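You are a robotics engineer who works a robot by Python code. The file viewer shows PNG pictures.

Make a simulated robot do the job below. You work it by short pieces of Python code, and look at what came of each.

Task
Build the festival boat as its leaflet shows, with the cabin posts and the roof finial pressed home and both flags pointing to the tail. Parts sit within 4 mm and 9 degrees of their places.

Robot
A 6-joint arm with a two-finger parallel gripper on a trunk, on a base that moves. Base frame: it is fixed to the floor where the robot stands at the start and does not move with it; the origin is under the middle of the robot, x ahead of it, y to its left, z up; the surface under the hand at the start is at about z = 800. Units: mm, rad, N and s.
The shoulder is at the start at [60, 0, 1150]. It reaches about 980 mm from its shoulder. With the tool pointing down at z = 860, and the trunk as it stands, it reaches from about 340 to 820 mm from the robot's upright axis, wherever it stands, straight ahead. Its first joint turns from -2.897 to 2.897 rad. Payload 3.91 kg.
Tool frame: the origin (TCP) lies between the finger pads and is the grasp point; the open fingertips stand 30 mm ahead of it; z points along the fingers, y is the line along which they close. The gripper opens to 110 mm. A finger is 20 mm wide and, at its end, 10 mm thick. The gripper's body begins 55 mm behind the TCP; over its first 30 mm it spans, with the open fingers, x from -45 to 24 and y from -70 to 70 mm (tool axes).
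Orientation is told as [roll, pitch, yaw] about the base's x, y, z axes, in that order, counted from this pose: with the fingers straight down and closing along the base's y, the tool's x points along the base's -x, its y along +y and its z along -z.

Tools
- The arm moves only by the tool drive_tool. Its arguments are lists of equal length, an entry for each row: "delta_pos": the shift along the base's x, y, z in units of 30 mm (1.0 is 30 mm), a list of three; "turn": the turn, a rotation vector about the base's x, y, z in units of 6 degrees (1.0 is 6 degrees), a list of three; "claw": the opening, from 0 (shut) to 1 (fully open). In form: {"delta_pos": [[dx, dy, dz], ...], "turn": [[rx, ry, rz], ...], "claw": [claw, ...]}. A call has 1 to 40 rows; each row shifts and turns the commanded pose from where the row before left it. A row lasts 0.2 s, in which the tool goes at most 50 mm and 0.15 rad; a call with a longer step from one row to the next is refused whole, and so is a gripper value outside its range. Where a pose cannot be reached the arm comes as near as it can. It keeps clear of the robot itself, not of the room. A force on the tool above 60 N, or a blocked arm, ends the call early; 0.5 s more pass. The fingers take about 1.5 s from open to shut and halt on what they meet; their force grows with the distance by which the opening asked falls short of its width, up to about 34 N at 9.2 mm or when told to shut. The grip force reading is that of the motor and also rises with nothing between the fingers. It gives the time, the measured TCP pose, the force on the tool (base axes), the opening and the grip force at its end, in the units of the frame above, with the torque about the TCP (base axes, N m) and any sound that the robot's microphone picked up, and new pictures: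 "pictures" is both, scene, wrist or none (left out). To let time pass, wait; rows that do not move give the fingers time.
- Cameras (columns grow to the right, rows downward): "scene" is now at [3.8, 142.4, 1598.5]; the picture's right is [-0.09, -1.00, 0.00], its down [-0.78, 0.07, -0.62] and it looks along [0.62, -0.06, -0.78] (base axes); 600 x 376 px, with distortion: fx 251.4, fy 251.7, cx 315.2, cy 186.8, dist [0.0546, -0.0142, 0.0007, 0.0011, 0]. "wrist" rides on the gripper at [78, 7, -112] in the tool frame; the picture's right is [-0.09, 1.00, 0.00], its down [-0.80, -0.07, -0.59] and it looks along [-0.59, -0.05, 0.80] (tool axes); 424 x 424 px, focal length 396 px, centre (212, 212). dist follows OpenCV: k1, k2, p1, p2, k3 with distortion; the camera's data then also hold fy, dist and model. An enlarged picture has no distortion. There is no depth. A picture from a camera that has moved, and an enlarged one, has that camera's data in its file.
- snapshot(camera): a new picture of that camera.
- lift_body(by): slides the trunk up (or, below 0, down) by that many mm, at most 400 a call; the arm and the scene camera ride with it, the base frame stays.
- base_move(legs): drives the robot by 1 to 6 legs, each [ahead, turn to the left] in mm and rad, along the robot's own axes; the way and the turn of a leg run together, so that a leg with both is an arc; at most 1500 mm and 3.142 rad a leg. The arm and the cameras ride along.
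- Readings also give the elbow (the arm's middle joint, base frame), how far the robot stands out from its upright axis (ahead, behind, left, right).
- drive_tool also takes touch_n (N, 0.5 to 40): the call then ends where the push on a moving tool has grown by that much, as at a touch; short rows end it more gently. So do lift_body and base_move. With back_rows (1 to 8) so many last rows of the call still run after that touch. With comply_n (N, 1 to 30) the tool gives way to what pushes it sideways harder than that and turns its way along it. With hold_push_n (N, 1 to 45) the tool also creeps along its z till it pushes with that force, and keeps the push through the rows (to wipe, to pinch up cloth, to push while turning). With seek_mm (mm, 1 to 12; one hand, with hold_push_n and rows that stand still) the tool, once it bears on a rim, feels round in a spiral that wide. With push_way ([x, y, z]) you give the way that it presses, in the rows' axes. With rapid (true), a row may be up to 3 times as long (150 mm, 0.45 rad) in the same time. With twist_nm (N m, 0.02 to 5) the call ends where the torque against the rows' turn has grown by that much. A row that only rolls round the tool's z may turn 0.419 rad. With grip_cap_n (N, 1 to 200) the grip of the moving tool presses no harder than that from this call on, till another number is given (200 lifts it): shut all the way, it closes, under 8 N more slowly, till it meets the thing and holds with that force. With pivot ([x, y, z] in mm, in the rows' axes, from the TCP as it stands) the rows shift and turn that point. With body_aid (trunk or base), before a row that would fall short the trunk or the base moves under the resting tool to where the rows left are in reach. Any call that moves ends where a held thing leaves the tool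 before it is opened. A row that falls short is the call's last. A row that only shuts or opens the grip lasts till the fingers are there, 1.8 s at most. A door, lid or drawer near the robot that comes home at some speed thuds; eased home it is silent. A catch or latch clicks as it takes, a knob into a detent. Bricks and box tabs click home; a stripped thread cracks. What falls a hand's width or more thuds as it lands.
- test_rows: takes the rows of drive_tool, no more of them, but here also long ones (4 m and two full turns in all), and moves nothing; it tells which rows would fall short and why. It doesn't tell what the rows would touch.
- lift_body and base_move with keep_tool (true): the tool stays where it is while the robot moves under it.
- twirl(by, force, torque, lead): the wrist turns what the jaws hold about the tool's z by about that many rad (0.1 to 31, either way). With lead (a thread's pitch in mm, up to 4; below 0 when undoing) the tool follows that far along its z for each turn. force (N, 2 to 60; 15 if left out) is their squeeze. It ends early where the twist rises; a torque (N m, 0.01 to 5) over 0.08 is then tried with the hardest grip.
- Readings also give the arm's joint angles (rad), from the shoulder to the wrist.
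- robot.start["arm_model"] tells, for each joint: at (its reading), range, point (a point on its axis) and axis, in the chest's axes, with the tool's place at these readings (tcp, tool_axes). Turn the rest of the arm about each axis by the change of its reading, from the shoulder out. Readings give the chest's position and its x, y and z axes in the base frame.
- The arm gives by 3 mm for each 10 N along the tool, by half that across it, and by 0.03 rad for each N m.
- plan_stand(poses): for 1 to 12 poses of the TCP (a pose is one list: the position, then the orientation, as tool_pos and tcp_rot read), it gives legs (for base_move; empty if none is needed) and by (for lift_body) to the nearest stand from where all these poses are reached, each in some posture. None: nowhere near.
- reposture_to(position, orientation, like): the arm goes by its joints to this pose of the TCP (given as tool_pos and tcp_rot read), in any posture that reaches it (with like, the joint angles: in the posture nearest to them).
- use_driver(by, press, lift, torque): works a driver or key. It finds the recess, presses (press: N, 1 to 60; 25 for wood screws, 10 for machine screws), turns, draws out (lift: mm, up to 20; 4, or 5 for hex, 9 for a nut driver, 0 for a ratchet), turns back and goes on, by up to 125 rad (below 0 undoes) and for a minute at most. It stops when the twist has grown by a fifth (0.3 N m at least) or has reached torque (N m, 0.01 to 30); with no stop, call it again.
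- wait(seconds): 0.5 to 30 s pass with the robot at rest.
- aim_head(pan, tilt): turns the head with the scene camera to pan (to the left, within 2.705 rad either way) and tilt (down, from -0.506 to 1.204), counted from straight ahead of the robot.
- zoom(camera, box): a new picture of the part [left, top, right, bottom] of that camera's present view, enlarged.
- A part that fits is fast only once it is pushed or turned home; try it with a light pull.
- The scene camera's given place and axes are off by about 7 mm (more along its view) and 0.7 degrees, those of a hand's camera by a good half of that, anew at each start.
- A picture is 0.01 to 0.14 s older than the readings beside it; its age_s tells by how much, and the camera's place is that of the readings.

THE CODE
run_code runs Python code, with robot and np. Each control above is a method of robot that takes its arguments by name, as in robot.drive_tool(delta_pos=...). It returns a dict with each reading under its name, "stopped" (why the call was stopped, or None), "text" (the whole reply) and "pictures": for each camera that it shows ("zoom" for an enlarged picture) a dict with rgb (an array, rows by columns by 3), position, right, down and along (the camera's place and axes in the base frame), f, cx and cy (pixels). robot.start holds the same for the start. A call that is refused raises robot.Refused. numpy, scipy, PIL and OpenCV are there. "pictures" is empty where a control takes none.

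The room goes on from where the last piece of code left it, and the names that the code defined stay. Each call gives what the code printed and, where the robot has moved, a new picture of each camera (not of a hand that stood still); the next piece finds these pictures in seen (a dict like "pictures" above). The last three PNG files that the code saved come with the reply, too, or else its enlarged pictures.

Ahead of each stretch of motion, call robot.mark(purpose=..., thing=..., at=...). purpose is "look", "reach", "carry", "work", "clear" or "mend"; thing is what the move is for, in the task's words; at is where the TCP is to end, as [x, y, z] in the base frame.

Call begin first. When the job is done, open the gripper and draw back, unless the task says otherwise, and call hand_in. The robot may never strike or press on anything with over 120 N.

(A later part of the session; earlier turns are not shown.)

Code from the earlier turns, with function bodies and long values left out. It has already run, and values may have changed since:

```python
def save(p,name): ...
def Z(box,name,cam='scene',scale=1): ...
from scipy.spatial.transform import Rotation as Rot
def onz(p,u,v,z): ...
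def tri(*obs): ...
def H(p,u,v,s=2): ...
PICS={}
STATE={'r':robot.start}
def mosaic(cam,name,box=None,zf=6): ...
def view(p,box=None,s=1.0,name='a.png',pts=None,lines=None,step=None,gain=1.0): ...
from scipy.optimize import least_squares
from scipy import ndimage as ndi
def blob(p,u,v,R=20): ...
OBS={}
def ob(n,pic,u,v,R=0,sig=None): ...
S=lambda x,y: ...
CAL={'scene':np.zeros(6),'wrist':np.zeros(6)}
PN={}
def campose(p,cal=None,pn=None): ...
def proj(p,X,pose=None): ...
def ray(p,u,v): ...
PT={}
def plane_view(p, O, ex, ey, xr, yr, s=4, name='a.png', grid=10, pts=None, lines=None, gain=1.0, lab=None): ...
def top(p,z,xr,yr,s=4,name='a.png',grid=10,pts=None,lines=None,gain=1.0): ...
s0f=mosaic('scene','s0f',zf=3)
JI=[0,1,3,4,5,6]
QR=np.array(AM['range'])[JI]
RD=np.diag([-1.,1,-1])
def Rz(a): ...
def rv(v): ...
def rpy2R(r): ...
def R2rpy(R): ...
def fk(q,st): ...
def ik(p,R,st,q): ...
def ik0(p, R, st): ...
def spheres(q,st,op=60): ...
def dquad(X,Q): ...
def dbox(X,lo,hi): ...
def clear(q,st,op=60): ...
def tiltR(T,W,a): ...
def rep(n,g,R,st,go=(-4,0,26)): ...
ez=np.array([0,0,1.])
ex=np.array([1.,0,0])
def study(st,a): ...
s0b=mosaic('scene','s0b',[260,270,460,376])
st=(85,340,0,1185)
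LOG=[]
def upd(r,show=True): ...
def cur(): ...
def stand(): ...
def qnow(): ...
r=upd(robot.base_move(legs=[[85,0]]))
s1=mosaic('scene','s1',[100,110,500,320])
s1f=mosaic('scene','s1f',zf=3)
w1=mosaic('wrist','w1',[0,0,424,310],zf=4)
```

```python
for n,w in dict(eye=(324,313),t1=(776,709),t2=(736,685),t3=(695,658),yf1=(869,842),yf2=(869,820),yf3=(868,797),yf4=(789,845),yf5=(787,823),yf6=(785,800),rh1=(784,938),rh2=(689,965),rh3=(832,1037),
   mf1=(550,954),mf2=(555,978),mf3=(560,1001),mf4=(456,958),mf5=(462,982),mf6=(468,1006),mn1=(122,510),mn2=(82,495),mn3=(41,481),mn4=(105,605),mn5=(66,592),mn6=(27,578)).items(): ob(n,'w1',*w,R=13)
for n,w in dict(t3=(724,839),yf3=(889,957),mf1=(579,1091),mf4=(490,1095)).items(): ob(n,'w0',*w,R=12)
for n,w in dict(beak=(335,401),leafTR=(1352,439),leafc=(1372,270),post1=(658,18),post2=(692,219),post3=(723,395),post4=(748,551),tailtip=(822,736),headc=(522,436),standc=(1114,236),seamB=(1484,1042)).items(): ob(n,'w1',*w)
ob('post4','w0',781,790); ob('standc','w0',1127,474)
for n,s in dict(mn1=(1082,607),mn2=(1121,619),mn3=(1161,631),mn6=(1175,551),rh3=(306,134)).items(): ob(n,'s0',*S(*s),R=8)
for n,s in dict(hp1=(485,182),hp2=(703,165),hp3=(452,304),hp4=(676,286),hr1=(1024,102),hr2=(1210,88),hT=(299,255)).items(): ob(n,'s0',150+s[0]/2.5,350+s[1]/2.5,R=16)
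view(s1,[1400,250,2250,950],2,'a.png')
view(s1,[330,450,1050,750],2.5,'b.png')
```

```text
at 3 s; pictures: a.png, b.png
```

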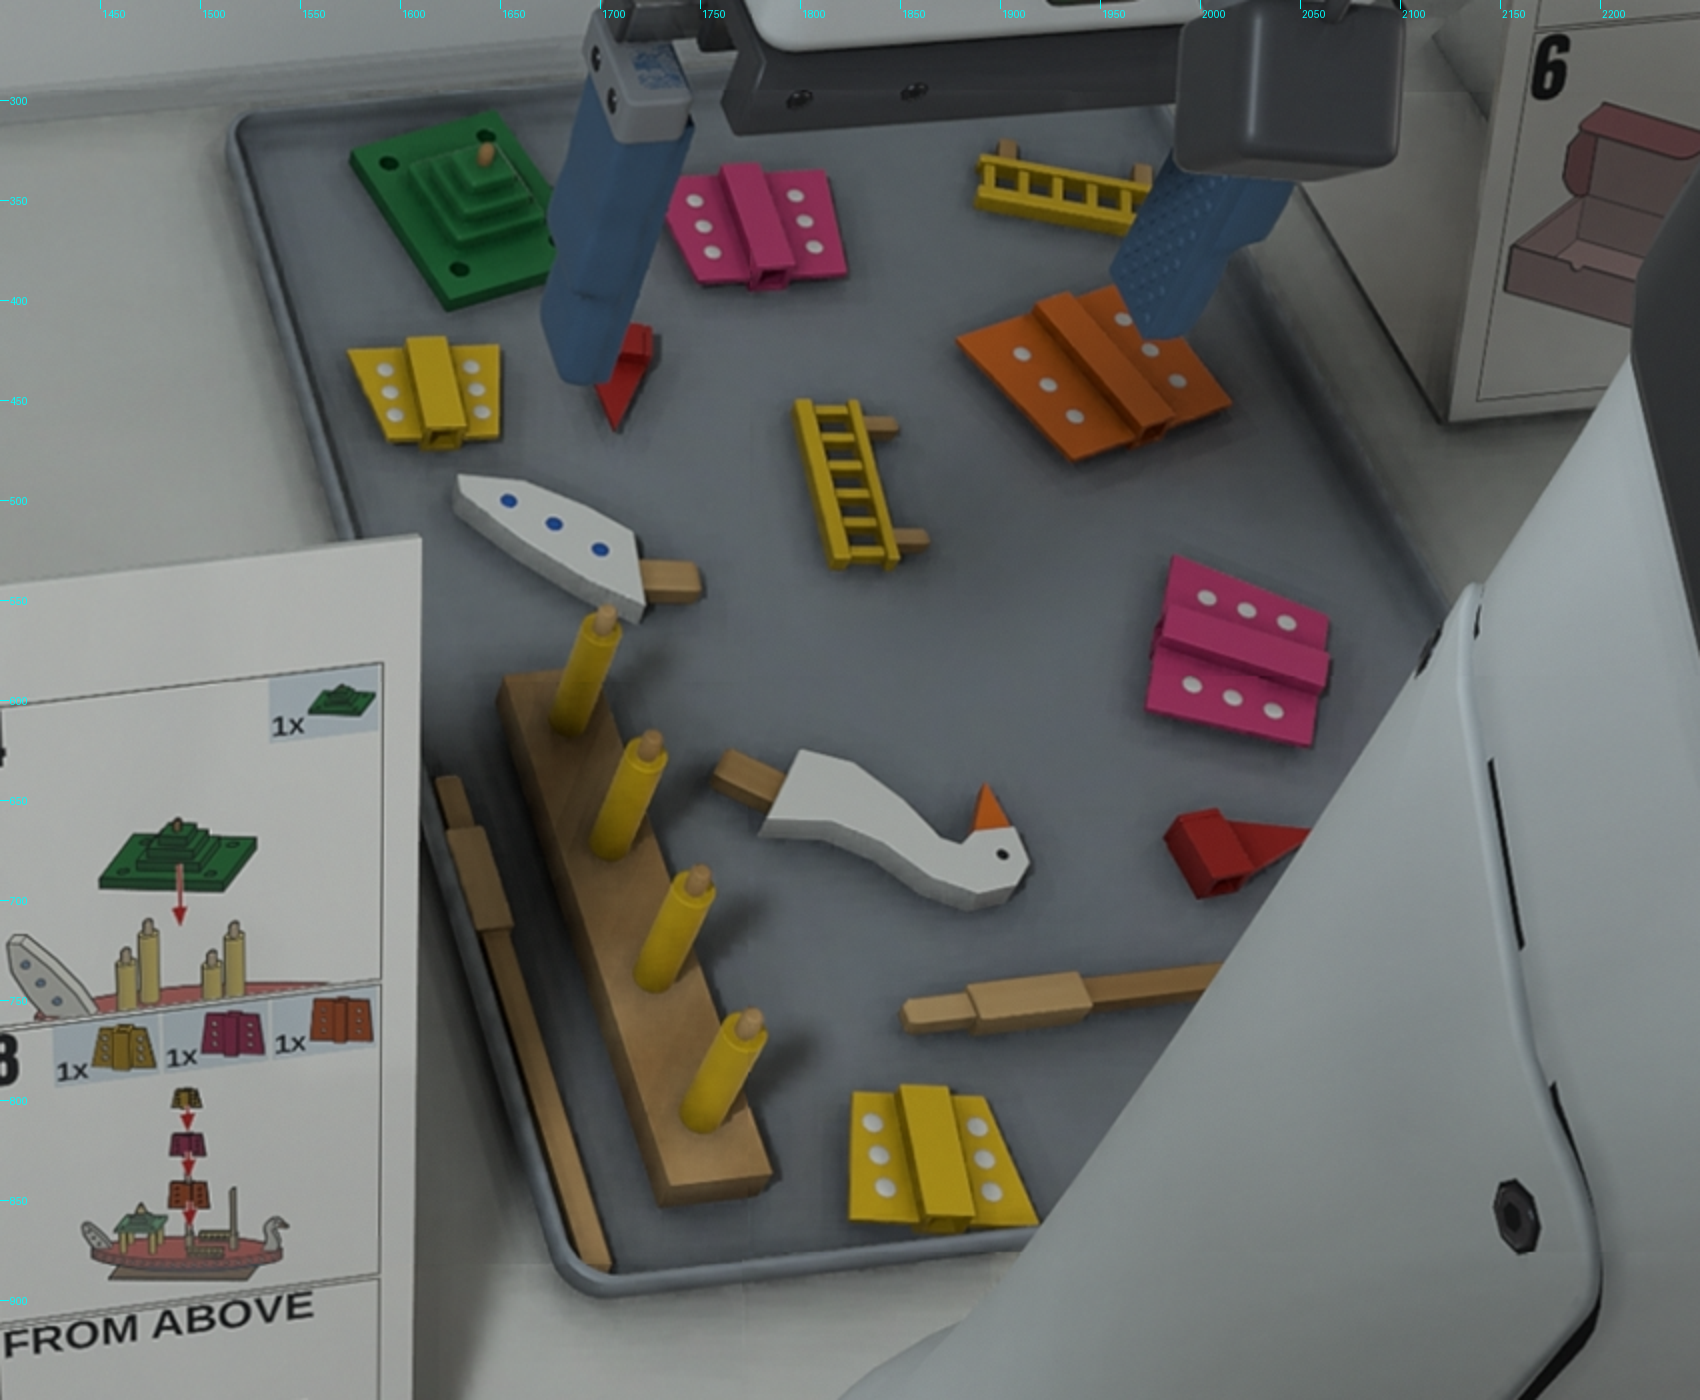

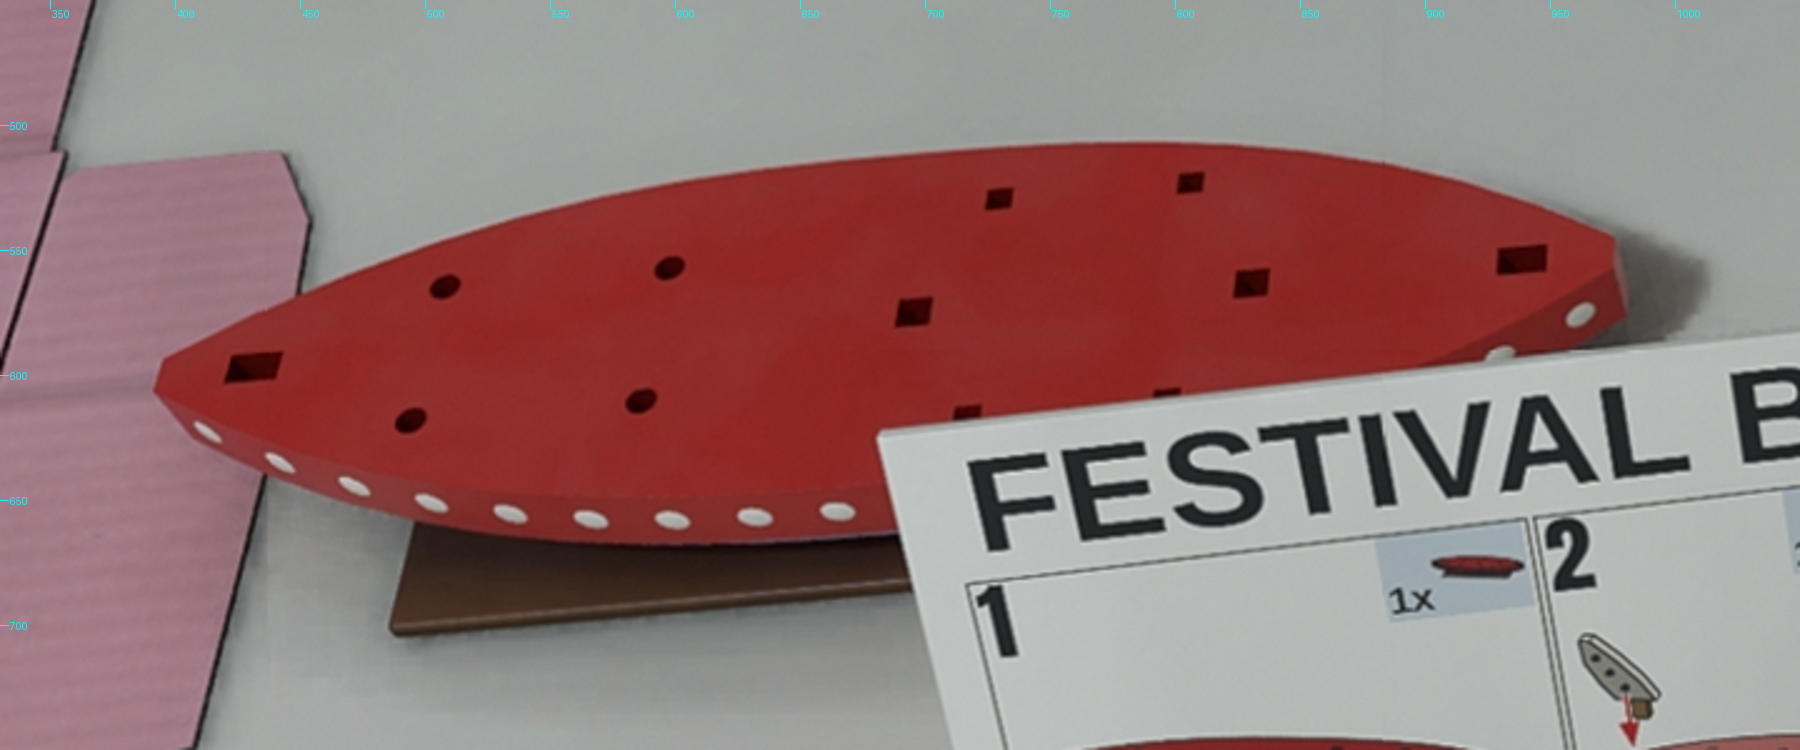

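```python
S1=lambda x,y:(1400+x/2,250+y/2)
for n,s in dict(eye=(1002,854),t1=(508,500),t2=(554,523),t3=(600,549),yf1=(385,370),yf2=(390,392),yf3=(395,415),yf4=(471,367),yf5=(477,389),yf6=(482,412),rh1=(459,269),rh3=(388,163),
  mf1=(712,252),mf2=(703,226),mf3=(694,201),mf4=(814,247),mf5=(805,221),mf6=(795,195),mn1=(1192,685),mn2=(1232,698),mn3=(1273,711),mn4=(1206,597),mn5=(1246,610),mn6=(1286,622),
  o1=(1048,385),o2=(1074,416),yn1=(872,1123),yn2=(878,1155),yn3=(885,1187),yn4=(977,1127),yn5=(984,1159),yn6=(992,1192)).items(): ob(n,'s1',*S1(*s),R=8)
ob('o0','s1',*S1(1022,354),R=8); ob('o0','w0',314,1007,R=12); ob('o3','s1',*S1(1177,381),R=8); ob('o3','s0',*S(1072,331),R=8)
for n,s in dict(beak=(986,784),leafTR=(421,540),leafc=(382,663),leafc2=(380,979),post1=(751,1015),post2=(699,872),post3=(652,737),post4=(607,610),rackc=(668,1172),rackd=(771,1170),tailtip=(460,475),headc=(801,749)).items(): ob(n,'s1',*S1(*s))
for n,s in dict(hp1=(445,287),hp2=(669,268),hp3=(410,420),hp4=(641,401),hr1=(999,198),hr2=(1190,183),hT=(254,367),hM=(914,312),hF=(1252,283),hH=(1522,260)).items(): ob(n,'s1',330+s[0]/2.5,450+s[1]/2.5,R=16)
for i,(a,b) in enumerate(zip([(255,319),(325,347),(397,367),(471,383),(548,393),(626,397),(706,398),(786,396),(866,390)],[(208,432),(280,462),(354,486),(431,503),(510,514),(590,519),(672,520),(755,517),(837,511)])):
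    ob('hd%d'%i,'s0',150+a[0]/2.5,350+a[1]/2.5,R=9); ob('hd%d'%i,'s1',330+b[0]/2.5,450+b[1]/2.5,R=9)
ob('leafTL','s0',150+909/2.5,350+185/2.5); ob('leafTL','s1',330+878/2.5,450+437/2.5)
ob('hbase','s0',150+432/2.5,350+514/2.5); ob('hbase','s1',330+391/2.5,450+628/2.5)
SAME={'s0f':'s0','s0a':'s0','s0b':'s0','s1f':'s1'}
for n,a,b in [('brL',(229,113),(211,190)),('brR',(1285,57),(1304,126)),('seamB',(896,435),(902,492)),('tabBL',(167,499),(156,558)),('leafBL',(692,805),(692,901)),('leafBR',(1081,755),(1094,845)),('pinkc',(184,902),(166,1008))]:
    ob(n,'s0f',*a); ob(n,'s1f',*b)
def initpts():
    for n,o in OBS.items():
        if len(o)>=2 and n not in PT: PT[n]=tri(*[(PICS[k],u,v) for k,(u,v,s) in o.items()])[0]
from scipy.sparse import lil_matrix
EXTRA=[]  # functions(calW,calS,pn,P)->residuals
def BA(verbose=True,sp=0.45,sr=0.0009):
    initpts()
    names=[n for n in OBS if n in PT and len(OBS[n])>=2]; pics=sorted({k for n in names for k in OBS[n]}); grp=sorted({SAME.get(k,k) for k in pics})
    gi={g:i for i,g in enumerate(grp)}; ni={n:i for i,n in enumerate(names)}
    D={k:(np.array([ni[n] for n in names if k in OBS[n]]),np.array([OBS[n][k] for n in names if k in OBS[n]])) for k in pics}
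    sc=np.array([1,1,1,1e-3,1e-3,1e-3]); o0=12+6*len(grp)
    def unpack(x): return x[:6]*sc,x[6:12]*sc,x[12:o0].reshape(-1,6)*sc,x[o0:].reshape(-1,3)
    def res(x,parts=False):
        cw,cs,pn,P=unpack(x); out=[]
        for k in pics:
            p=PICS[k]; pose=campose(p,cw if p['cam']=='wrist' else cs,pn[gi[SAME.get(k,k)]])
            e=(proj(p,P[D[k][0]],pose)-D[k][1][:,:2])/D[k][1][:,2:]; out.append(e.ravel())
        if parts: return out
        out+=[cw/[2.5,2.5,4,.005,.005,.005],cs/[4,4,7,.008,.008,.008],(pn/[sp,sp,sp,sr,sr,sr]).ravel()]
        for f in EXTRA: out.append(f(cw,cs,{g:pn[i] for g,i in gi.items()},{n:P[i] for n,i in ni.items()}))
        return np.concatenate(out)
    x=np.concatenate([CAL['wrist']/sc,CAL['scene']/sc]+[PN.get(g,np.zeros(6))/sc for g in grp]+[PT[n] for n in names])
    s=least_squares(res,x,loss='soft_l1',f_scale=2.0,x_scale='jac',max_nfev=40)
    cw,cs,pn,P=unpack(s.x); CAL['wrist']=cw;CAL['scene']=cs
    for k in list(PICS):
        if SAME.get(k,k) in gi: PN[k]=pn[gi[SAME.get(k,k)]]
    for n in names: PT[n]=P[ni[n]]
    C=np.linalg.inv(s.jac.T@s.jac); sd=np.sqrt(np.diag(C)); global PSD; PSD={n:sd[o0+3*i:o0+3*i+3] for n,i in ni.items()}
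    if verbose:
        print('wrist',cw/sc,'+-',sd[:6]);print('scene',cs/sc,'+-',sd[6:12])
        for k,e in zip(pics,res(s.x,True)):
            e=e.reshape(-1,2); bad=[(names[i],round(float(np.linalg.norm(z)),1)) for i,z in zip(D[k][0],e) if np.linalg.norm(z)>4]
            if verbose>1 or bad or k in pics[-2:]: print(k,len(e),'rms %.2f'%np.sqrt((e**2).mean()),PN[k]/sc,bad)
BA(2)
for n in PT: print(n,PT[n].round(1),PSD[n].round(1))
```

```text
wrist [ 0.03  0.3   1.26  1.66 -1.82  2.16] +- [2.21 2.19 3.65 3.32 3.98 3.63]
scene [ 0.09  0.73 -3.99  2.49 -1.87  0.67] +- [2.66 2.53 4.36 3.33 4.   3.73]
s0 55 rms 0.25 [ 0.09  0.04 -0.21 -0.17 -0.02  0.07] []
s0f 7 rms 0.24 [ 0.09  0.04 -0.21 -0.17 -0.02  0.07] []
s1 64 rms 0.39 [-0.1  -0.04  0.21  0.19 -0.01 -0.06] []
s1f 7 rms 0.23 [-0.1  -0.04  0.21  0.19 -0.01 -0.06] []
w0 38 rms 0.32 [-0.01 -0.23  0.22 -0.24  0.07  0.25] []
w1 36 rms 0.19 [ 0.02  0.23 -0.23  0.24 -0.02 -0.34] []
yn1 [ 447.1 -215.7  818.7] [3.6 3.3 4.7]
yn2 [ 437.2 -214.3  818.6] [3.5 3.3 4.7]
yn3 [ 427.3 -212.9  818.6] [3.5 3.3 4.7]
yn4 [ 442.9 -245.5  818.9] [3.6 3.4 4.8]
yn5 [ 433.  -244.1  819. ] [3.5 3.4 4.8]
yn6 [ 423.1 -242.7  818.9] [3.5 3.4 4.8]
eye [ 528.2 -282.4  822.6] [3.8 3.5 4.7]
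t1 [ 676.1 -165.4  822.4] [4.3 3.5 4.8]
t2 [ 665.2 -178.   822.7] [4.3 3.5 4.8]
yf1 [ 738.5 -138.   819.3] [4.6 3.6 4.9]
yf2 [ 728.6 -137.4  819.1] [4.6 3.6 4.9]
yf4 [ 736.7 -168.1  819.6] [4.6 3.6 4.9]
yf5 [ 726.8 -167.7  819.2] [4.6 3.6 4.9]
yf6 [ 716.7 -167.   819.5] [4.5 3.6 4.9]
o1 [ 710.4 -365.2  818.8] [5.3 4.4 5.8]
o2 [ 696.8 -370.   817.7] [5.3 4.4 5.9]
rh1 [ 782.2 -175.   818.7] [4.9 3.7 5. ]
rh2 [ 792.8 -214.   818. ] [5.1 3.8 5.2]
beak [ 555.8 -287.9  818.6] [4.1 3.7 5.3]
fl1tip [ 529.4 -385.5  817.8] [5.7 6.2 9.1]
fintip [ 428.2 -313.6  841.3] [3.8 4.  6.1]
leafTR [ 488.2  -48.6 1070.6] [3.2 2.6 3.6]
leafc [ 472.4  -40.3 1044.1] [3.2 2.7 3.7]
leafc2 [428.5 -42.2 969.5] [3.3 2.8 4.1]
post1 [ 450.3 -163.3  887.4] [3.4 3.1 4.5]
post2 [ 495.1 -162.1  887.7] [3.6 3.1 4.5]
post3 [ 540.  -161.   887.3] [3.7 3.2 4.6]
rackc [ 429.5 -148.2  832.5] [3.6 3.2 5.2]
rackd [ 430.8 -178.3  828.3] [3.6 3.3 5.2]
tailtip [ 687.2 -150.8  824.1] [4.7 3.5 5.3]
headc [ 570.1 -231.8  824. ] [4.1 3.5 5.2]
t3 [ 653.5 -190.5  822.5] [4.2 3.5 4.8]
yf3 [ 718.6 -136.9  819. ] [4.5 3.6 4.9]
rh3 [ 835.  -161.4  819.3] [5.3 3.8 5.1]
mf1 [ 780.9 -267.   819.4] [5.  3.9 5.2]
mf2 [ 793.4 -267.3  819.5] [5.4 4.  5.6]
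mf3 [ 805.5 -267.6  820. ] [5.5 4.  5.7]
mf4 [ 779.5 -303.9  819.9] [5.1 4.  5.2]
mf5 [ 791.8 -304.3  820.1] [5.7 4.2 6. ]
mf6 [ 804.5 -304.8  819.9] [5.8 4.3 6. ]
mn1 [ 584.7 -366.3  819.3] [4.1 3.9 5. ]
mn2 [ 578.5 -377.   819.7] [4.1 3.9 5. ]
mn3 [ 572.6 -388.1  819.6] [4.1 3.9 5. ]
mn4 [ 616.6 -383.5  820.8] [4.4 4.2 5.5]
mn5 [ 611.  -395.1  819.8] [4.4 4.2 5.5]
mn6 [ 604.5 -405.4  820.8] [4.3 4.1 5.1]
post4 [ 585.4 -160.1  886.6] [4.  3.2 4.8]
standc [531.3 -47.9 808.1] [4.  3.3 5.6]
seamB [872.4 108.4 809. ] [6.3 4.3 6.1]
hp1 [672.1 570.8 853.8] [6.2 5.8 7.3]
hp2 [672.1 515.6 854.5] [6.  5.4 7.1]
hp3 [634.8 572.3 850.5] [5.9 5.8 7.2]
hp4 [634.5 516.8 851.6] [5.7 5.4 7. ]
hr1 [686.7 436.5 853.4] [6. 5. 7.]
hr2 [688.8 389.2 851.6] [5.9 4.7 6.8]
hT [654.7 614.7 850.1] [6.1 6.2 7.5]
o0 [ 725.  -361.4  818.5] [5.4 4.4 5.8]
o3 [ 707.3 -410.   819.5] [6.1 5.3 6.9]
hd0 [644.4 628.1 838.7] [6.1 6.3 7.6]
hd1 [633.5 608.  839. ] [6.  6.1 7.4]
hd2 [623.5 587.1 840.8] [5.8 5.9 7.3]
hd3 [616.7 567.2 840.9] [5.7 5.7 7.2]
hd4 [612.  547.6 840.6] [5.6 5.5 7.1]
hd5 [608.6 527.8 840.6] [5.6 5.4 7.1]
hd6 [606.8 508.2 840.2] [5.5 5.3 7. ]
hd7 [605.6 488.4 840.4] [5.4 5.1 6.9]
hd8 [604.9 468.4 840.9] [5.4 5.  6.8]
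leafTL [ 473.4  371.4 1065.9] [5.8 4.3 7.3]
hbase [607.9 591.4 799.5] [ 9.7  8.6 13.6]
brL [ 875.8  751.  1284.5] [23.6 17.9 10.8]
brR [ 888.8 -322.4 1293.5] [25.6 14.4 10.5]
tabBL [ 901.  1214.8  749.2] [31.9 40.1 32.6]
leafBL [323.9 362.1 807.7] [ 7.2  6.4 18.6]
leafBR [341.1 -58.  805.7] [ 7.7  5.7 19.4]
pinkc [277.2 857.1 795.2] [ 6.7 15.8 17.7]
at 3 s; pictures: none, as the robot has not moved
```

```python
def edge_v(p,u,v0,v1):
    c=p['rgb'][v0:v1,u-3:u+4].astype(float).mean((1,2)); g=np.diff(ndi.gaussian_filter1d(c,1)); return v0+np.argmin(g)+1
def pl(p,a,b):
    o,d1=ray(p,*a);_,d2=ray(p,*b);n=np.cross(d1,d2);n/=np.linalg.norm(n);return n,n@o
a=[(u,edge_v(s0f,u,v-12,v+12)) for u,v in [(300,45),(900,18)]]; b=[(u,edge_v(s1f,u,v-12,v+12)) for u,v in [(300,148),(900,114)]]; print(a,b)
n0,d0=pl(s0f,*a);n1,d1=pl(s1f,*b)
for y in (0,200,450): print(y,np.linalg.solve([n0[[0,2]],n1[[0,2]]],[d0-n0[1]*y,d1-n1[1]*y]))
for uv in [(156,558),(560,521),(902,492)]: print('back edge',onz(s1f,*uv,807))
for uv in [(1357,558),(1390,330)]: print('leaf2',onz(s1f,*uv,807),onz(s1f,*uv,1070))
from scipy.interpolate import CubicSpline
from scipy.spatial.transform import RotationSpline,Slerp
CMD={'p':None,'R':None,'c':1.0}
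def synccmd(): CMD['p'],CMD['R']=cur()
synccmd()
def seg_rot(Ra,Rb,turn=None):
    # interpolate heading about the vertical and tilt separately; turn picks the way round
    def dec(R):
        z=R[:,2]; ax=np.cross([0,0,-1.],z); s=np.linalg.norm(ax); t=ax/s*np.arctan2(s,-z[2]) if s>1e-9 else np.zeros(3)
        M=rv(-t)@R@RD; yaw=np.arctan2(M[1,0],M[0,0]); return yaw,Rz(-yaw)@t
    ya,ta=dec(Ra);yb,tb=dec(Rb); d=(yb-ya+np.pi)%(2*np.pi)-np.pi
    if turn and d*turn<0: d+=2*np.pi*np.sign(turn)
    return lambda s:Rz(ya+d*s)@rv(ta+(tb-ta)*s)@RD
def plan(wps,v=40,w=0.135,blend=35,ease=True,start=None):
    # wps: (p,R,claw[,turn]); corners are rounded
    p0,R0_,c0=start or (CMD['p'],CMD['R'],CMD['c']); P=[p0];Rs=[R0_];C=[c0];t=[0.]
    for wp in wps:
        p1=np.array(wp[0],float);R1=Rs[-1] if wp[1] is None else wp[1];c1=C[-1] if wp[2] is None else wp[2]
        pa,Ra,ca=P[-1],Rs[-1],C[-1]; f=seg_rot(Ra,R1,wp[3] if len(wp)>3 else None)
        N=max(2,int(np.linalg.norm(p1-pa)/2)+2,60)
        for s in np.linspace(0,1,N)[1:]:
            R=f(s);p=pa+(p1-pa)*s
            t.append(t[-1]+max(np.linalg.norm(p-P[-1])/v,Rot.from_matrix(R@Rs[-1].T).magnitude()/w,1e-6));P.append(p);Rs.append(R);C.append(ca+(c1-ca)*s)
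    t=np.array(t);P=np.array(P);Qs=Rot.from_matrix(np.array(Rs)).as_quat()
    for i in range(1,len(Qs)):
        if Qs[i]@Qs[i-1]<0:Qs[i]*=-1
    X=np.c_[P,Qs,C];T=t[-1];h=blend/v if (len(wps)>1 and blend) else (1.0 if ease else 0)
    n=max(1,int(np.ceil(T+ (h if ease else 0))));rows=[]
    for k in range(1,n+1):
        if ease and h>0: tt=(k/n)*(T+h)+np.linspace(-h,0,15)
        else: tt=np.array([k/n*T])
        x=np.array([np.interp(tt,t,X[:,j]).mean() for j in range(8)]); rows.append((x[:3],Rot.from_quat(x[3:7]).as_matrix(),float(np.clip(x[7],0,1))))
    return rows
def torows(rows):
    p,R=CMD['p'],CMD['R'];dp=[];tr=[];cl=[]
    for p1,R1,c in rows:
        dp.append(((p1-p)/30).tolist());tr.append((Rot.from_matrix(R1@R.T).as_rotvec()/np.radians(6)).tolist());cl.append(float(c));p,R=p1,R1
    return dict(delta_pos=dp,turn=tr,claw=cl)
def check(rows,q=None,st=None,test=True):
    st=st or stand();q=qnow() if q is None else q;mc={};lim=9;dq=0;em=0;q6=9
    for p,R,c in rows:
        q1,e=ik(p,R,st,q);dq=max(dq,np.abs(q1-q).max());q=q1;em=max(em,e);lim=min(lim,np.minimum(q-QR[:,0],QR[:,1]-q).min());q6=min(q6,abs(q[4]))
        for k,x in clear(q,st,c*110).items(): mc[k]=min(mc.get(k,999),x)
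    print('rows',len(rows),'end q',q,'lim %.2f dq %.2f err %.1f minbend %.2f'%(lim,dq,em,q6),{k:int(x) for k,x in mc.items() if x<80})
    if test and len(rows)<=40: print('  test:',robot.test_rows(**torows(rows))['text'][:300])
    return q
def run(rows,show=True,**kw):
    for i in range(0,len(rows),40):
        rr=rows[i:i+40]; r=upd(robot.drive_tool(**torows(rr),**kw),show)
        CMD['c']=rr[-1][2]
        if r['stopped'] or kw.get('hold_push_n') or kw.get('comply_n'): synccmd(); 
        else: CMD['p'],CMD['R']=rr[-1][0],rr[-1][1]
        if r['stopped']: break
    if show:
        p,R=cur(); print('   err p',p-rows[-1][0],'rot mrad',1000*Rot.from_matrix(R@rows[-1][1].T).as_rotvec(),'q',qnow())
    return r
```

```text
[(300, np.int64(45)), (900, np.int64(15))] [(300, np.int64(149)), (900, np.int64(115))]
0 [ 663.58 1410.16]
200 [ 663.32 1407.52]
450 [ 663.   1404.22]
back edge [ 847.6  1143.64  807.  ]
back edge [863.85 600.67 807.  ]
back edge [873.9  107.56 807.  ]
leaf2 [ 689.46 -507.08  807.  ] [ 498.54 -300.78 1070.  ]
leaf2 [1189.71 -797.64  807.  ] [ 839.93 -499.07 1070.  ]
at 3 s; pictures: none, as the robot has not moved
```

```python
WALL=[876,-0.02]; SHELF=[655,1400]
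LEAF=np.array([[341,-58,807],[324,362,807],[476,371,1071],[491,-49,1071]],float)
LEAF2=np.array([[689,-505,807],[700,-920,807],[851,-915,1072],[840,-497,1072]],float)
def toolpose(p):
    # tool pose that goes with a wrist picture (camera's given pose -> tool)
    R=np.array([p['right'],p['down'],p['along']],float).T; U,_,Vt=np.linalg.svd(R); R=U@Vt
    Rt=R@RC.T; pt=np.array(p['position'])-Rt@PC; pn=PN.get(p.get('name'),np.zeros(6))
    return pt,Rt
for nm in ('w0','w1'):
    p=PICS[nm]; s=p['state']; Rt=rpy2R(s['tcp_rot']); print(Rt.T@(p['position']-np.array(s['tool_pos'])),(Rt.T@np.array([p['right'],p['down'],p['along']]).T).T.round(4).tolist())
def onplane(p,u,v,O,n):
    o,d=ray(p,u,v); return o+d*((np.array(O)-o)@n)/(d@n)
pt,Rt=cur()
for uv,s_ in [((1441,539),1),((1415,713),1),((1643,1122),1),((266,640),-1),((321,800),-1),((130,1222),-1)]:
    print(Rt.T@(onplane(w1,*uv,pt+Rt[:,1]*55*s_,Rt[:,1])-pt))
top(w1,822.6,(505,590),(-300,-195),12,'a.png',5)
```

```text
[  77.98    8.79 -111.47] [[-0.0902, 0.9959, 0.0017], [-0.8011, -0.0716, -0.5943], [-0.5917, -0.0549, 0.8043]]
[  78.6     7.59 -111.51] [[-0.0893, 0.996, 0.0013], [-0.8002, -0.0709, -0.5955], [-0.5931, -0.0542, 0.8034]]
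[10.53 55.   20.93]
[-8.13 55.   21.34]
[ -7.53  55.   -33.46]
[  8.65 -55.    23.92]
[ -9.93 -55.    23.61]
[-10.82 -55.   -31.03]
at 3 s; pictures: a.png
```

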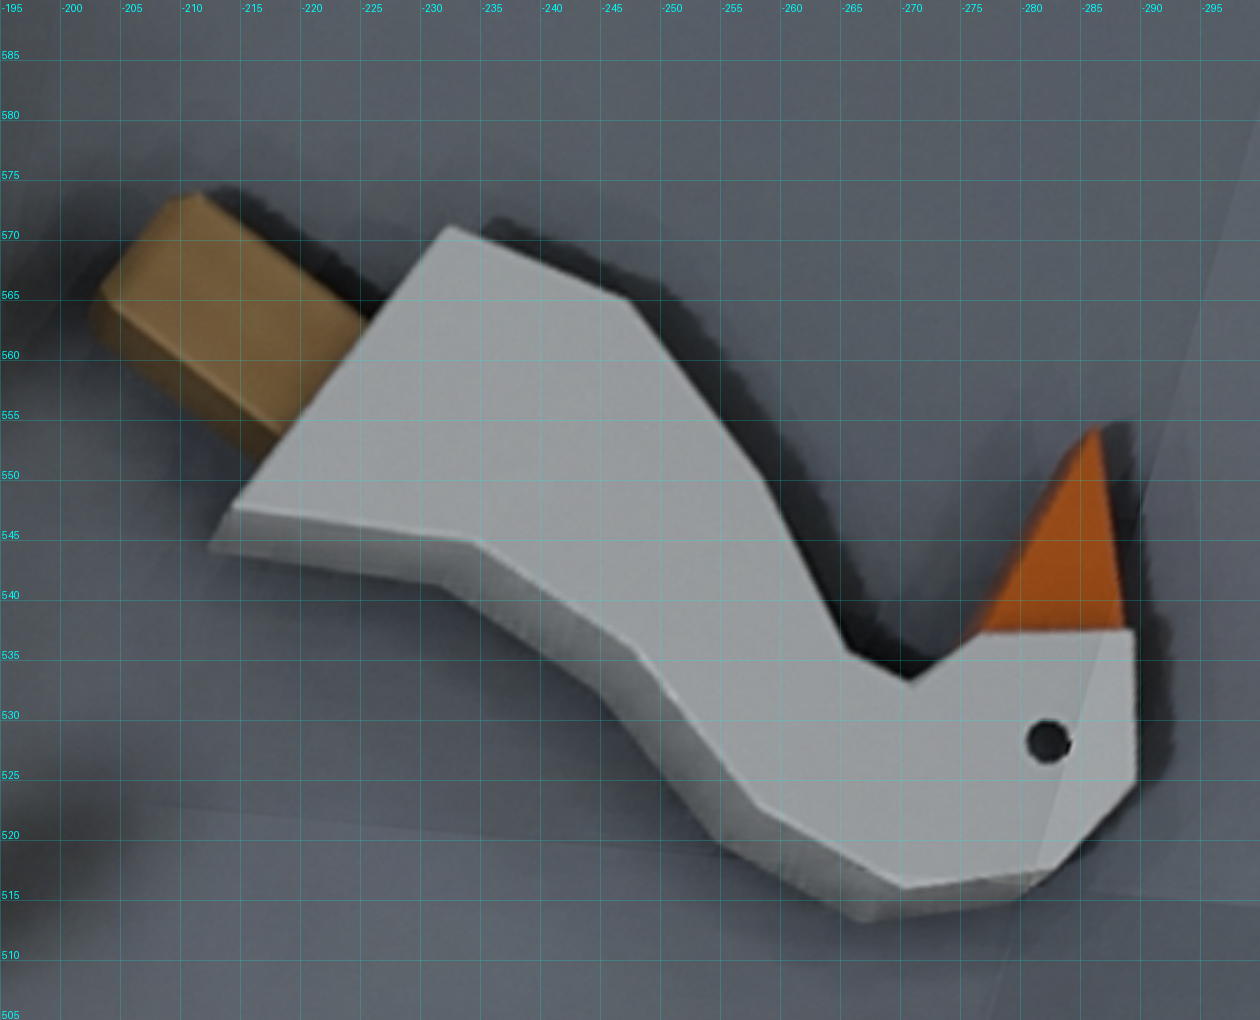

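```python
FLOOR=810.3
CORNER=np.array([-10,0,30.])
def unit(v): v=np.array(v,float); return v/np.linalg.norm(v)
Oh=np.array([559.6,-223.3,FLOOR]); Fh=unit([.79,-.613,0]); Uh=unit([-.613,-.79,0])
Wh=np.cos(.1)*Uh-np.sin(.1)*Fh
Rg=tiltR(ez,Wh,54); g=Oh+6.5*Fh+25*Uh
pg=g-Rg@CORNER
rows=plan([(pg+[0,0,140],Rg,0.42)])
check(rows); print(pg)
```

```text
rows 20 end q [0.95 0.8  2.01 1.18 1.04 0.38] lim 0.32 dq 0.13 err 0.0 minbend 0.93 {}
  test: every row is in reach
[ 536.74 -260.37  836.02]
at 3 s; pictures: scene, wrist
```

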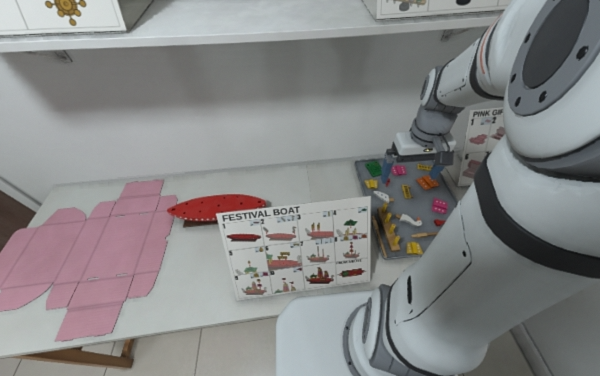

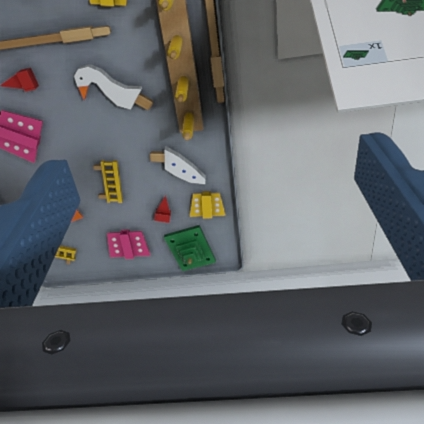

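```python
robot.mark(purpose='reach',thing='swan head',at=pg.tolist())
r=run(rows)
w2=mosaic('wrist','w2',[0,0,424,310],zf=4)
nm=[n for n in PT if PT[n][1]<-100 and PT[n][0]<900]
uv=proj(w2,np.array([PT[n] for n in nm])); print([(i,n) for i,n in enumerate(nm) if 0<uv[i,0]<1696 and 0<uv[i,1]<1240])
view(w2,None,1,'a.png',pts=uv)
```

```text
t=8.1 stop: None | p [ 534.7 -259.5  976.2] rpy [-0.003, 0.945, -2.331] F [-0.9, 0.5, -0.5] M [-0.02, -0.02, 0.02] open 46.9 gf 0.1
    joints allow a turn about the tool's z of: [2.618, -3.316]
   err p [-2.04  0.87  0.18] rot mrad [ 3.04 -0.46  2.13] q [0.95 0.8  2.01 1.18 1.04 0.38]
[(6, 'eye'), (7, 't1'), (8, 't2'), (9, 'yf1'), (10, 'yf2'), (11, 'yf4'), (12, 'yf5'), (13, 'yf6'), (16, 'rh1'), (17, 'rh2'), (18, 'beak'), (21, 'post1'), (22, 'post2'), (23, 'post3'), (24, 'rackc'), (25, 'rackd'), (26, 'tailtip'), (27, 'headc'), (28, 't3'), (29, 'yf3'), (43, 'post4')]
at 8 s; pictures: scene, wrist, a.png
```

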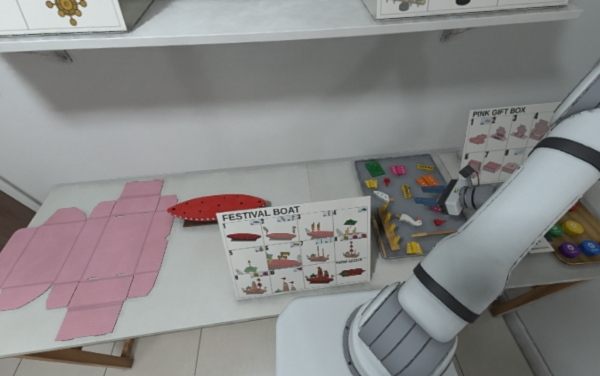

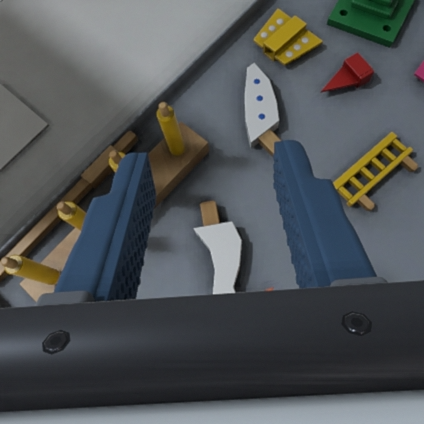

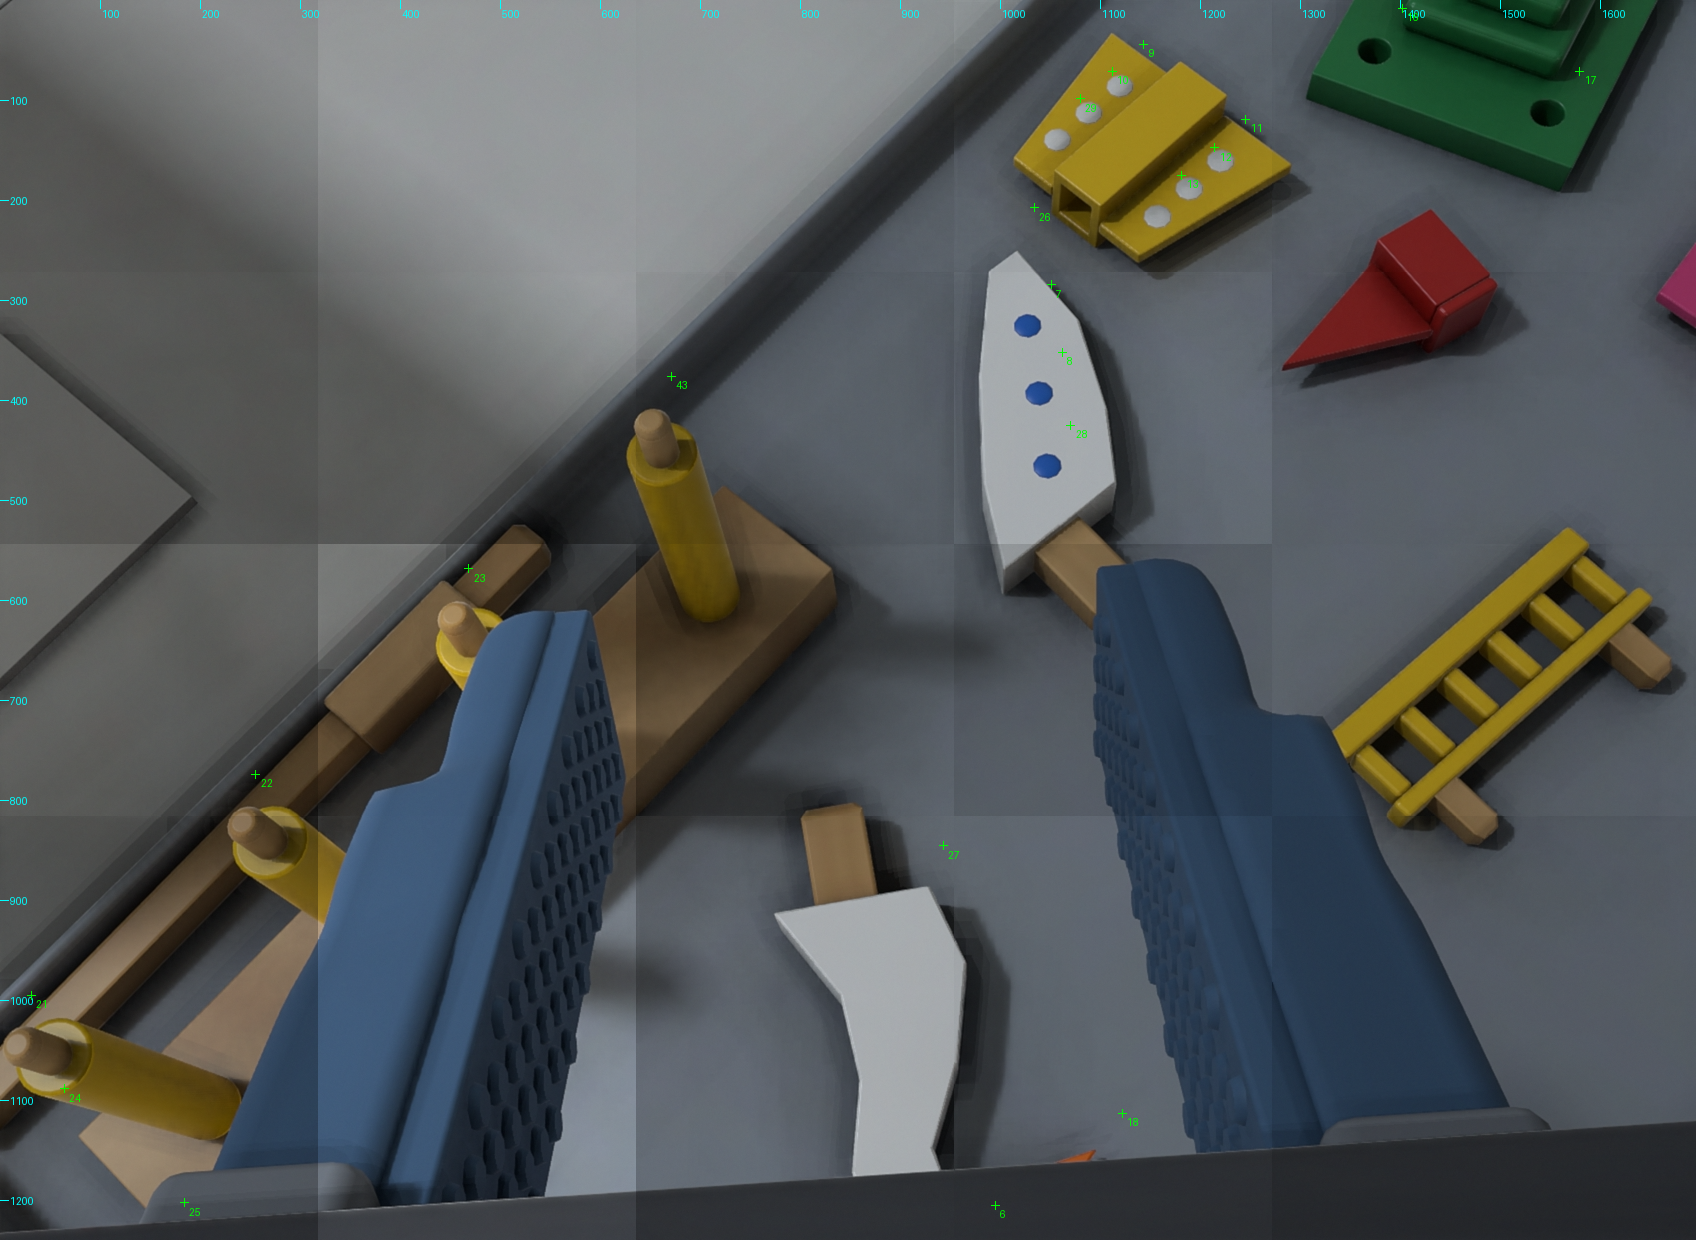

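```python
for n,w in dict(t1=(1027,326),t2=(1039,393),t3=(1047,465),yf1=(1119,86),yf2=(1088,112),yf3=(1057,139),yf4=(1220,160),yf5=(1189,188),yf6=(1157,216),rh1=(1374,51),rh2=(1547,113)).items(): ob(n,'w2',*w,R=22,sig=0.7)
for n,w in dict(beak=(1095,1151),post1=(18,1043),post2=(241,822),post3=(454,616),post4=(652,422),tailtip=(1017,251),headc=(929,887),standc=(193,496)).items(): ob(n,'w2',*w,sig=2)
ob('fl2tip','w2',1283,369);ob('fl2tip','w1',662,782);ob('fl2tip','w0',692,942);ob('fl2tip','s1',*S1(616,431))
ob('headb','w2',775,913);ob('headb','w1',566,356);ob('headb','s1',*S1(768,818))
BA(2)
for n in ['t1','t2','t3','yf1','yf6','eye','headc','headb','beak','standc','post1','post4','hp1','hH','hT','seamB','leafTL','leafTR','mn1','o1','yn1']: 
    if n in PT: print(n,PT[n].round(1),PSD[n].round(1))
s2=mosaic('scene','s2',[330,90,600,300],zf=5)
view(s2,None,1.3,'a.png')
```

```text
wrist [-0.6  -2.71  0.73  5.61  1.08  3.09] +- [1.08 0.89 3.27 1.43 1.55 3.32]
scene [ 1.54  2.11 -5.11 -1.   -4.15  1.74] +- [2.03 1.96 3.86 1.58 1.89 3.39]
s0 55 rms 0.26 [-0.02  0.05 -0.1  -0.14 -0.08  0.05] []
s0f 7 rms 0.24 [-0.02  0.05 -0.1  -0.14 -0.08  0.05] []
s1 66 rms 0.40 [-0.01 -0.07  0.1   0.2   0.09 -0.03] []
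s1f 7 rms 0.23 [-0.01 -0.07  0.1   0.2   0.09 -0.03] []
w0 39 rms 0.36 [-0.17 -0.22  0.27 -0.27 -0.19  0.3 ] []
w1 38 rms 0.29 [ 0.19  0.21 -0.37  0.19  0.25 -0.23] []
w2 21 rms 0.23 [ 0.01  0.02  0.08  0.06 -0.06 -0.21] []
t1 [ 671.5 -164.   820. ] [2.  0.9 3.3]
t2 [ 660.7 -176.6  819.9] [2.  0.9 3.3]
t3 [ 649.  -189.2  819.9] [1.9 0.8 3.4]
yf1 [ 733.7 -136.5  816.7] [2.2 1.  3.4]
yf6 [ 712.1 -165.6  816.8] [2.1 0.9 3.4]
eye [ 524.  -281.2  819.9] [1.8 0.9 3.5]
headc [ 566.9 -231.3  819.1] [1.8 0.8 3.4]
headb [ 543.7 -213.1  818.2] [1.7 0.8 3.5]
beak [ 551.  -286.2  816.8] [1.8 0.9 3.5]
standc [526.8 -46.6 806.1] [1.7 1.1 3.4]
post1 [ 446.4 -162.5  884.7] [1.6 0.9 3.2]
post4 [ 581.5 -158.9  884.1] [1.8 0.9 3.2]
hp1 [667.  571.7 853.5] [5.2 4.2 6.4]
hT [649.6 615.6 850. ] [5.2 4.6 6.6]
seamB [867.2 109.9 806.7] [4.4 2.3 4.8]
leafTL [ 469.6  371.9 1065.2] [5.3 3.4 7. ]
leafTR [ 484.8  -48.2 1068.6] [1.7 1.  3.1]
mn1 [ 580.6 -365.1  816. ] [2.  1.2 3.7]
o1 [ 705.5 -363.3  816. ] [3.2 1.9 4.4]
yn1 [ 442.9 -214.5  816.3] [1.7 1.  3.5]
at 8 s; pictures: a.png
```

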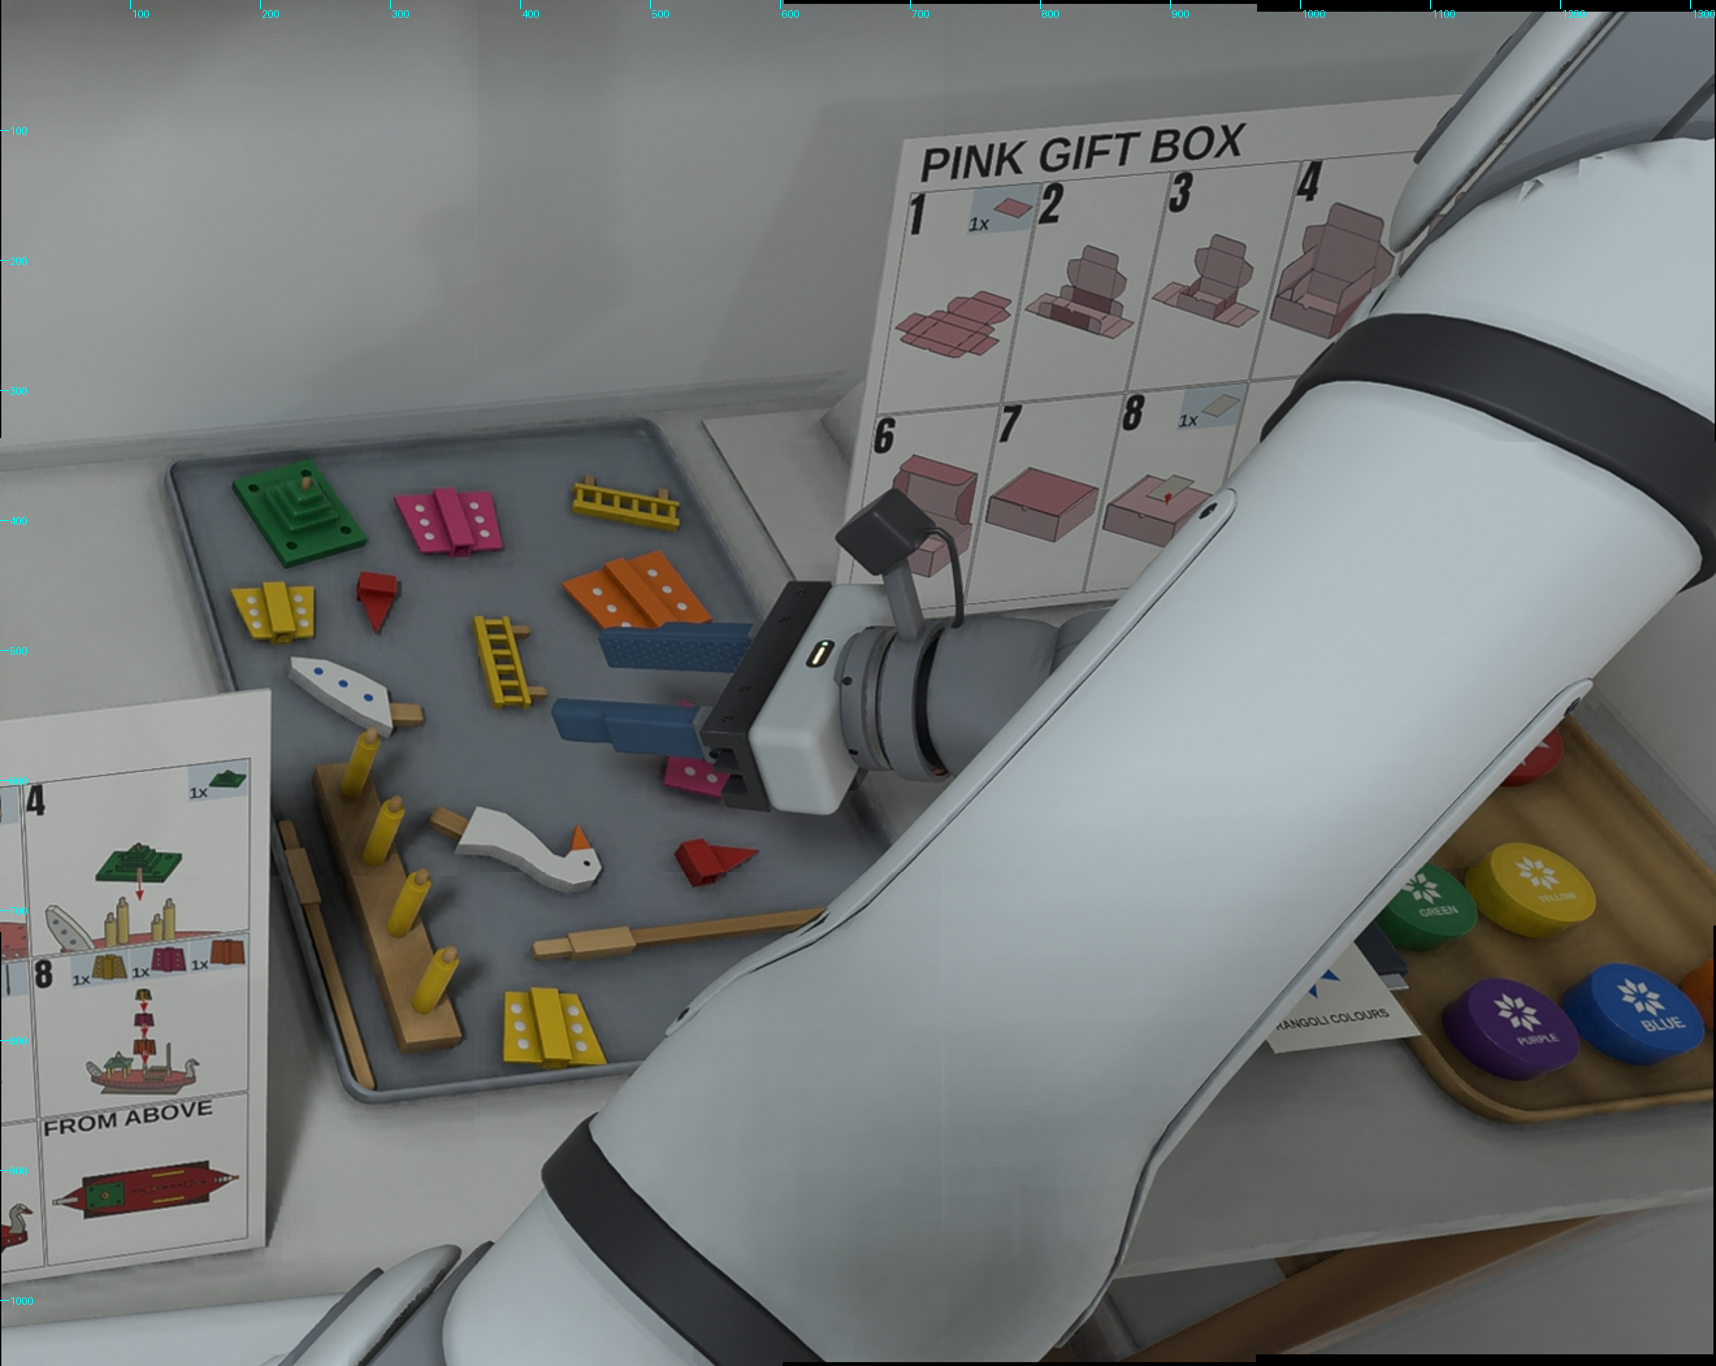

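```python
RC=np.array([[-0.0897,0.996,0.0015],[-0.8006,-0.0712,-0.5949],[-0.5924,-0.0545,0.8038]]).T; U_,_,V_=np.linalg.svd(RC); RC=U_@V_
PC=np.array([78.2,7.4,-111.6])
for nm in ('w0','w1','w2'):
    p=PICS[nm]; s=p['state']; Rt=rpy2R(s['tcp_rot']); print(Rt.T@(p['position']-np.array(s['tool_pos'])))
def tproj(p,X,cal=None):
    c=CAL['wrist'] if cal is None else cal
    return proj(p,X,(PC+RC@c[:3],RC@rv(c[3:])))
def tray_(p,u,v,cal=None):
    c=CAL['wrist'] if cal is None else cal
    d=RC@rv(c[3:])@np.array([(u-p['cx'])/p['f'],(v-p['cy'])/p['f'],1]); return PC+RC@c[:3],d/np.linalg.norm(d)
FO=[('w1',109.8,1,1,(1441,539)),('w1',109.8,1,-1,(1415,713)),('w1',109.8,-1,1,(266,640)),('w1',109.8,-1,-1,(321,800)),('w2',46.9,-1,1,(587,611)),('w2',46.9,-1,-1,(625,778)),('w2',46.9,1,1,(1099,568)),('w2',46.9,1,-1,(1097,740))]
def fres(x):
    return np.concatenate([tproj(PICS[k],[x[0]+sx*x[1],x[2]+sy*(op/2+x[3]),x[4]])[0]-uv for k,op,sy,sx,uv in FO])
s=least_squares(fres,[0,10,0,0,30]); print('x0,hw,y0,dy,z',s.x,s.fun)
view(w2,[400,520,1400,900],1.6,'a.png',gain=1.5)
s2a=mosaic('scene','s2a',[405,160,505,225]); 
pt,Rt=cur(); L=[proj(s2a,pt+np.array([[10,y,-50],[10,y,30],[-10,y,30],[-10,y,-50]])@Rt.T) for y in (23.5,-23.5,-33.5)]
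view(s2a,None,2.5,'b.png',lines=L,gain=1.4)
```

```text
[  77.98    8.79 -111.47]
[  78.6     7.59 -111.51]
[  78.66    4.83 -112.09]
x0,hw,y0,dy,z [ 2.37  9.46  0.21  0.65 25.38] [-0.66  0.93  0.9   1.86 -0.83 -1.84  0.7   0.08  1.49  0.14 -1.66 -1.41 -0.82  0.53  0.93 -0.38]
at 8 s; pictures: a.png, b.png
```

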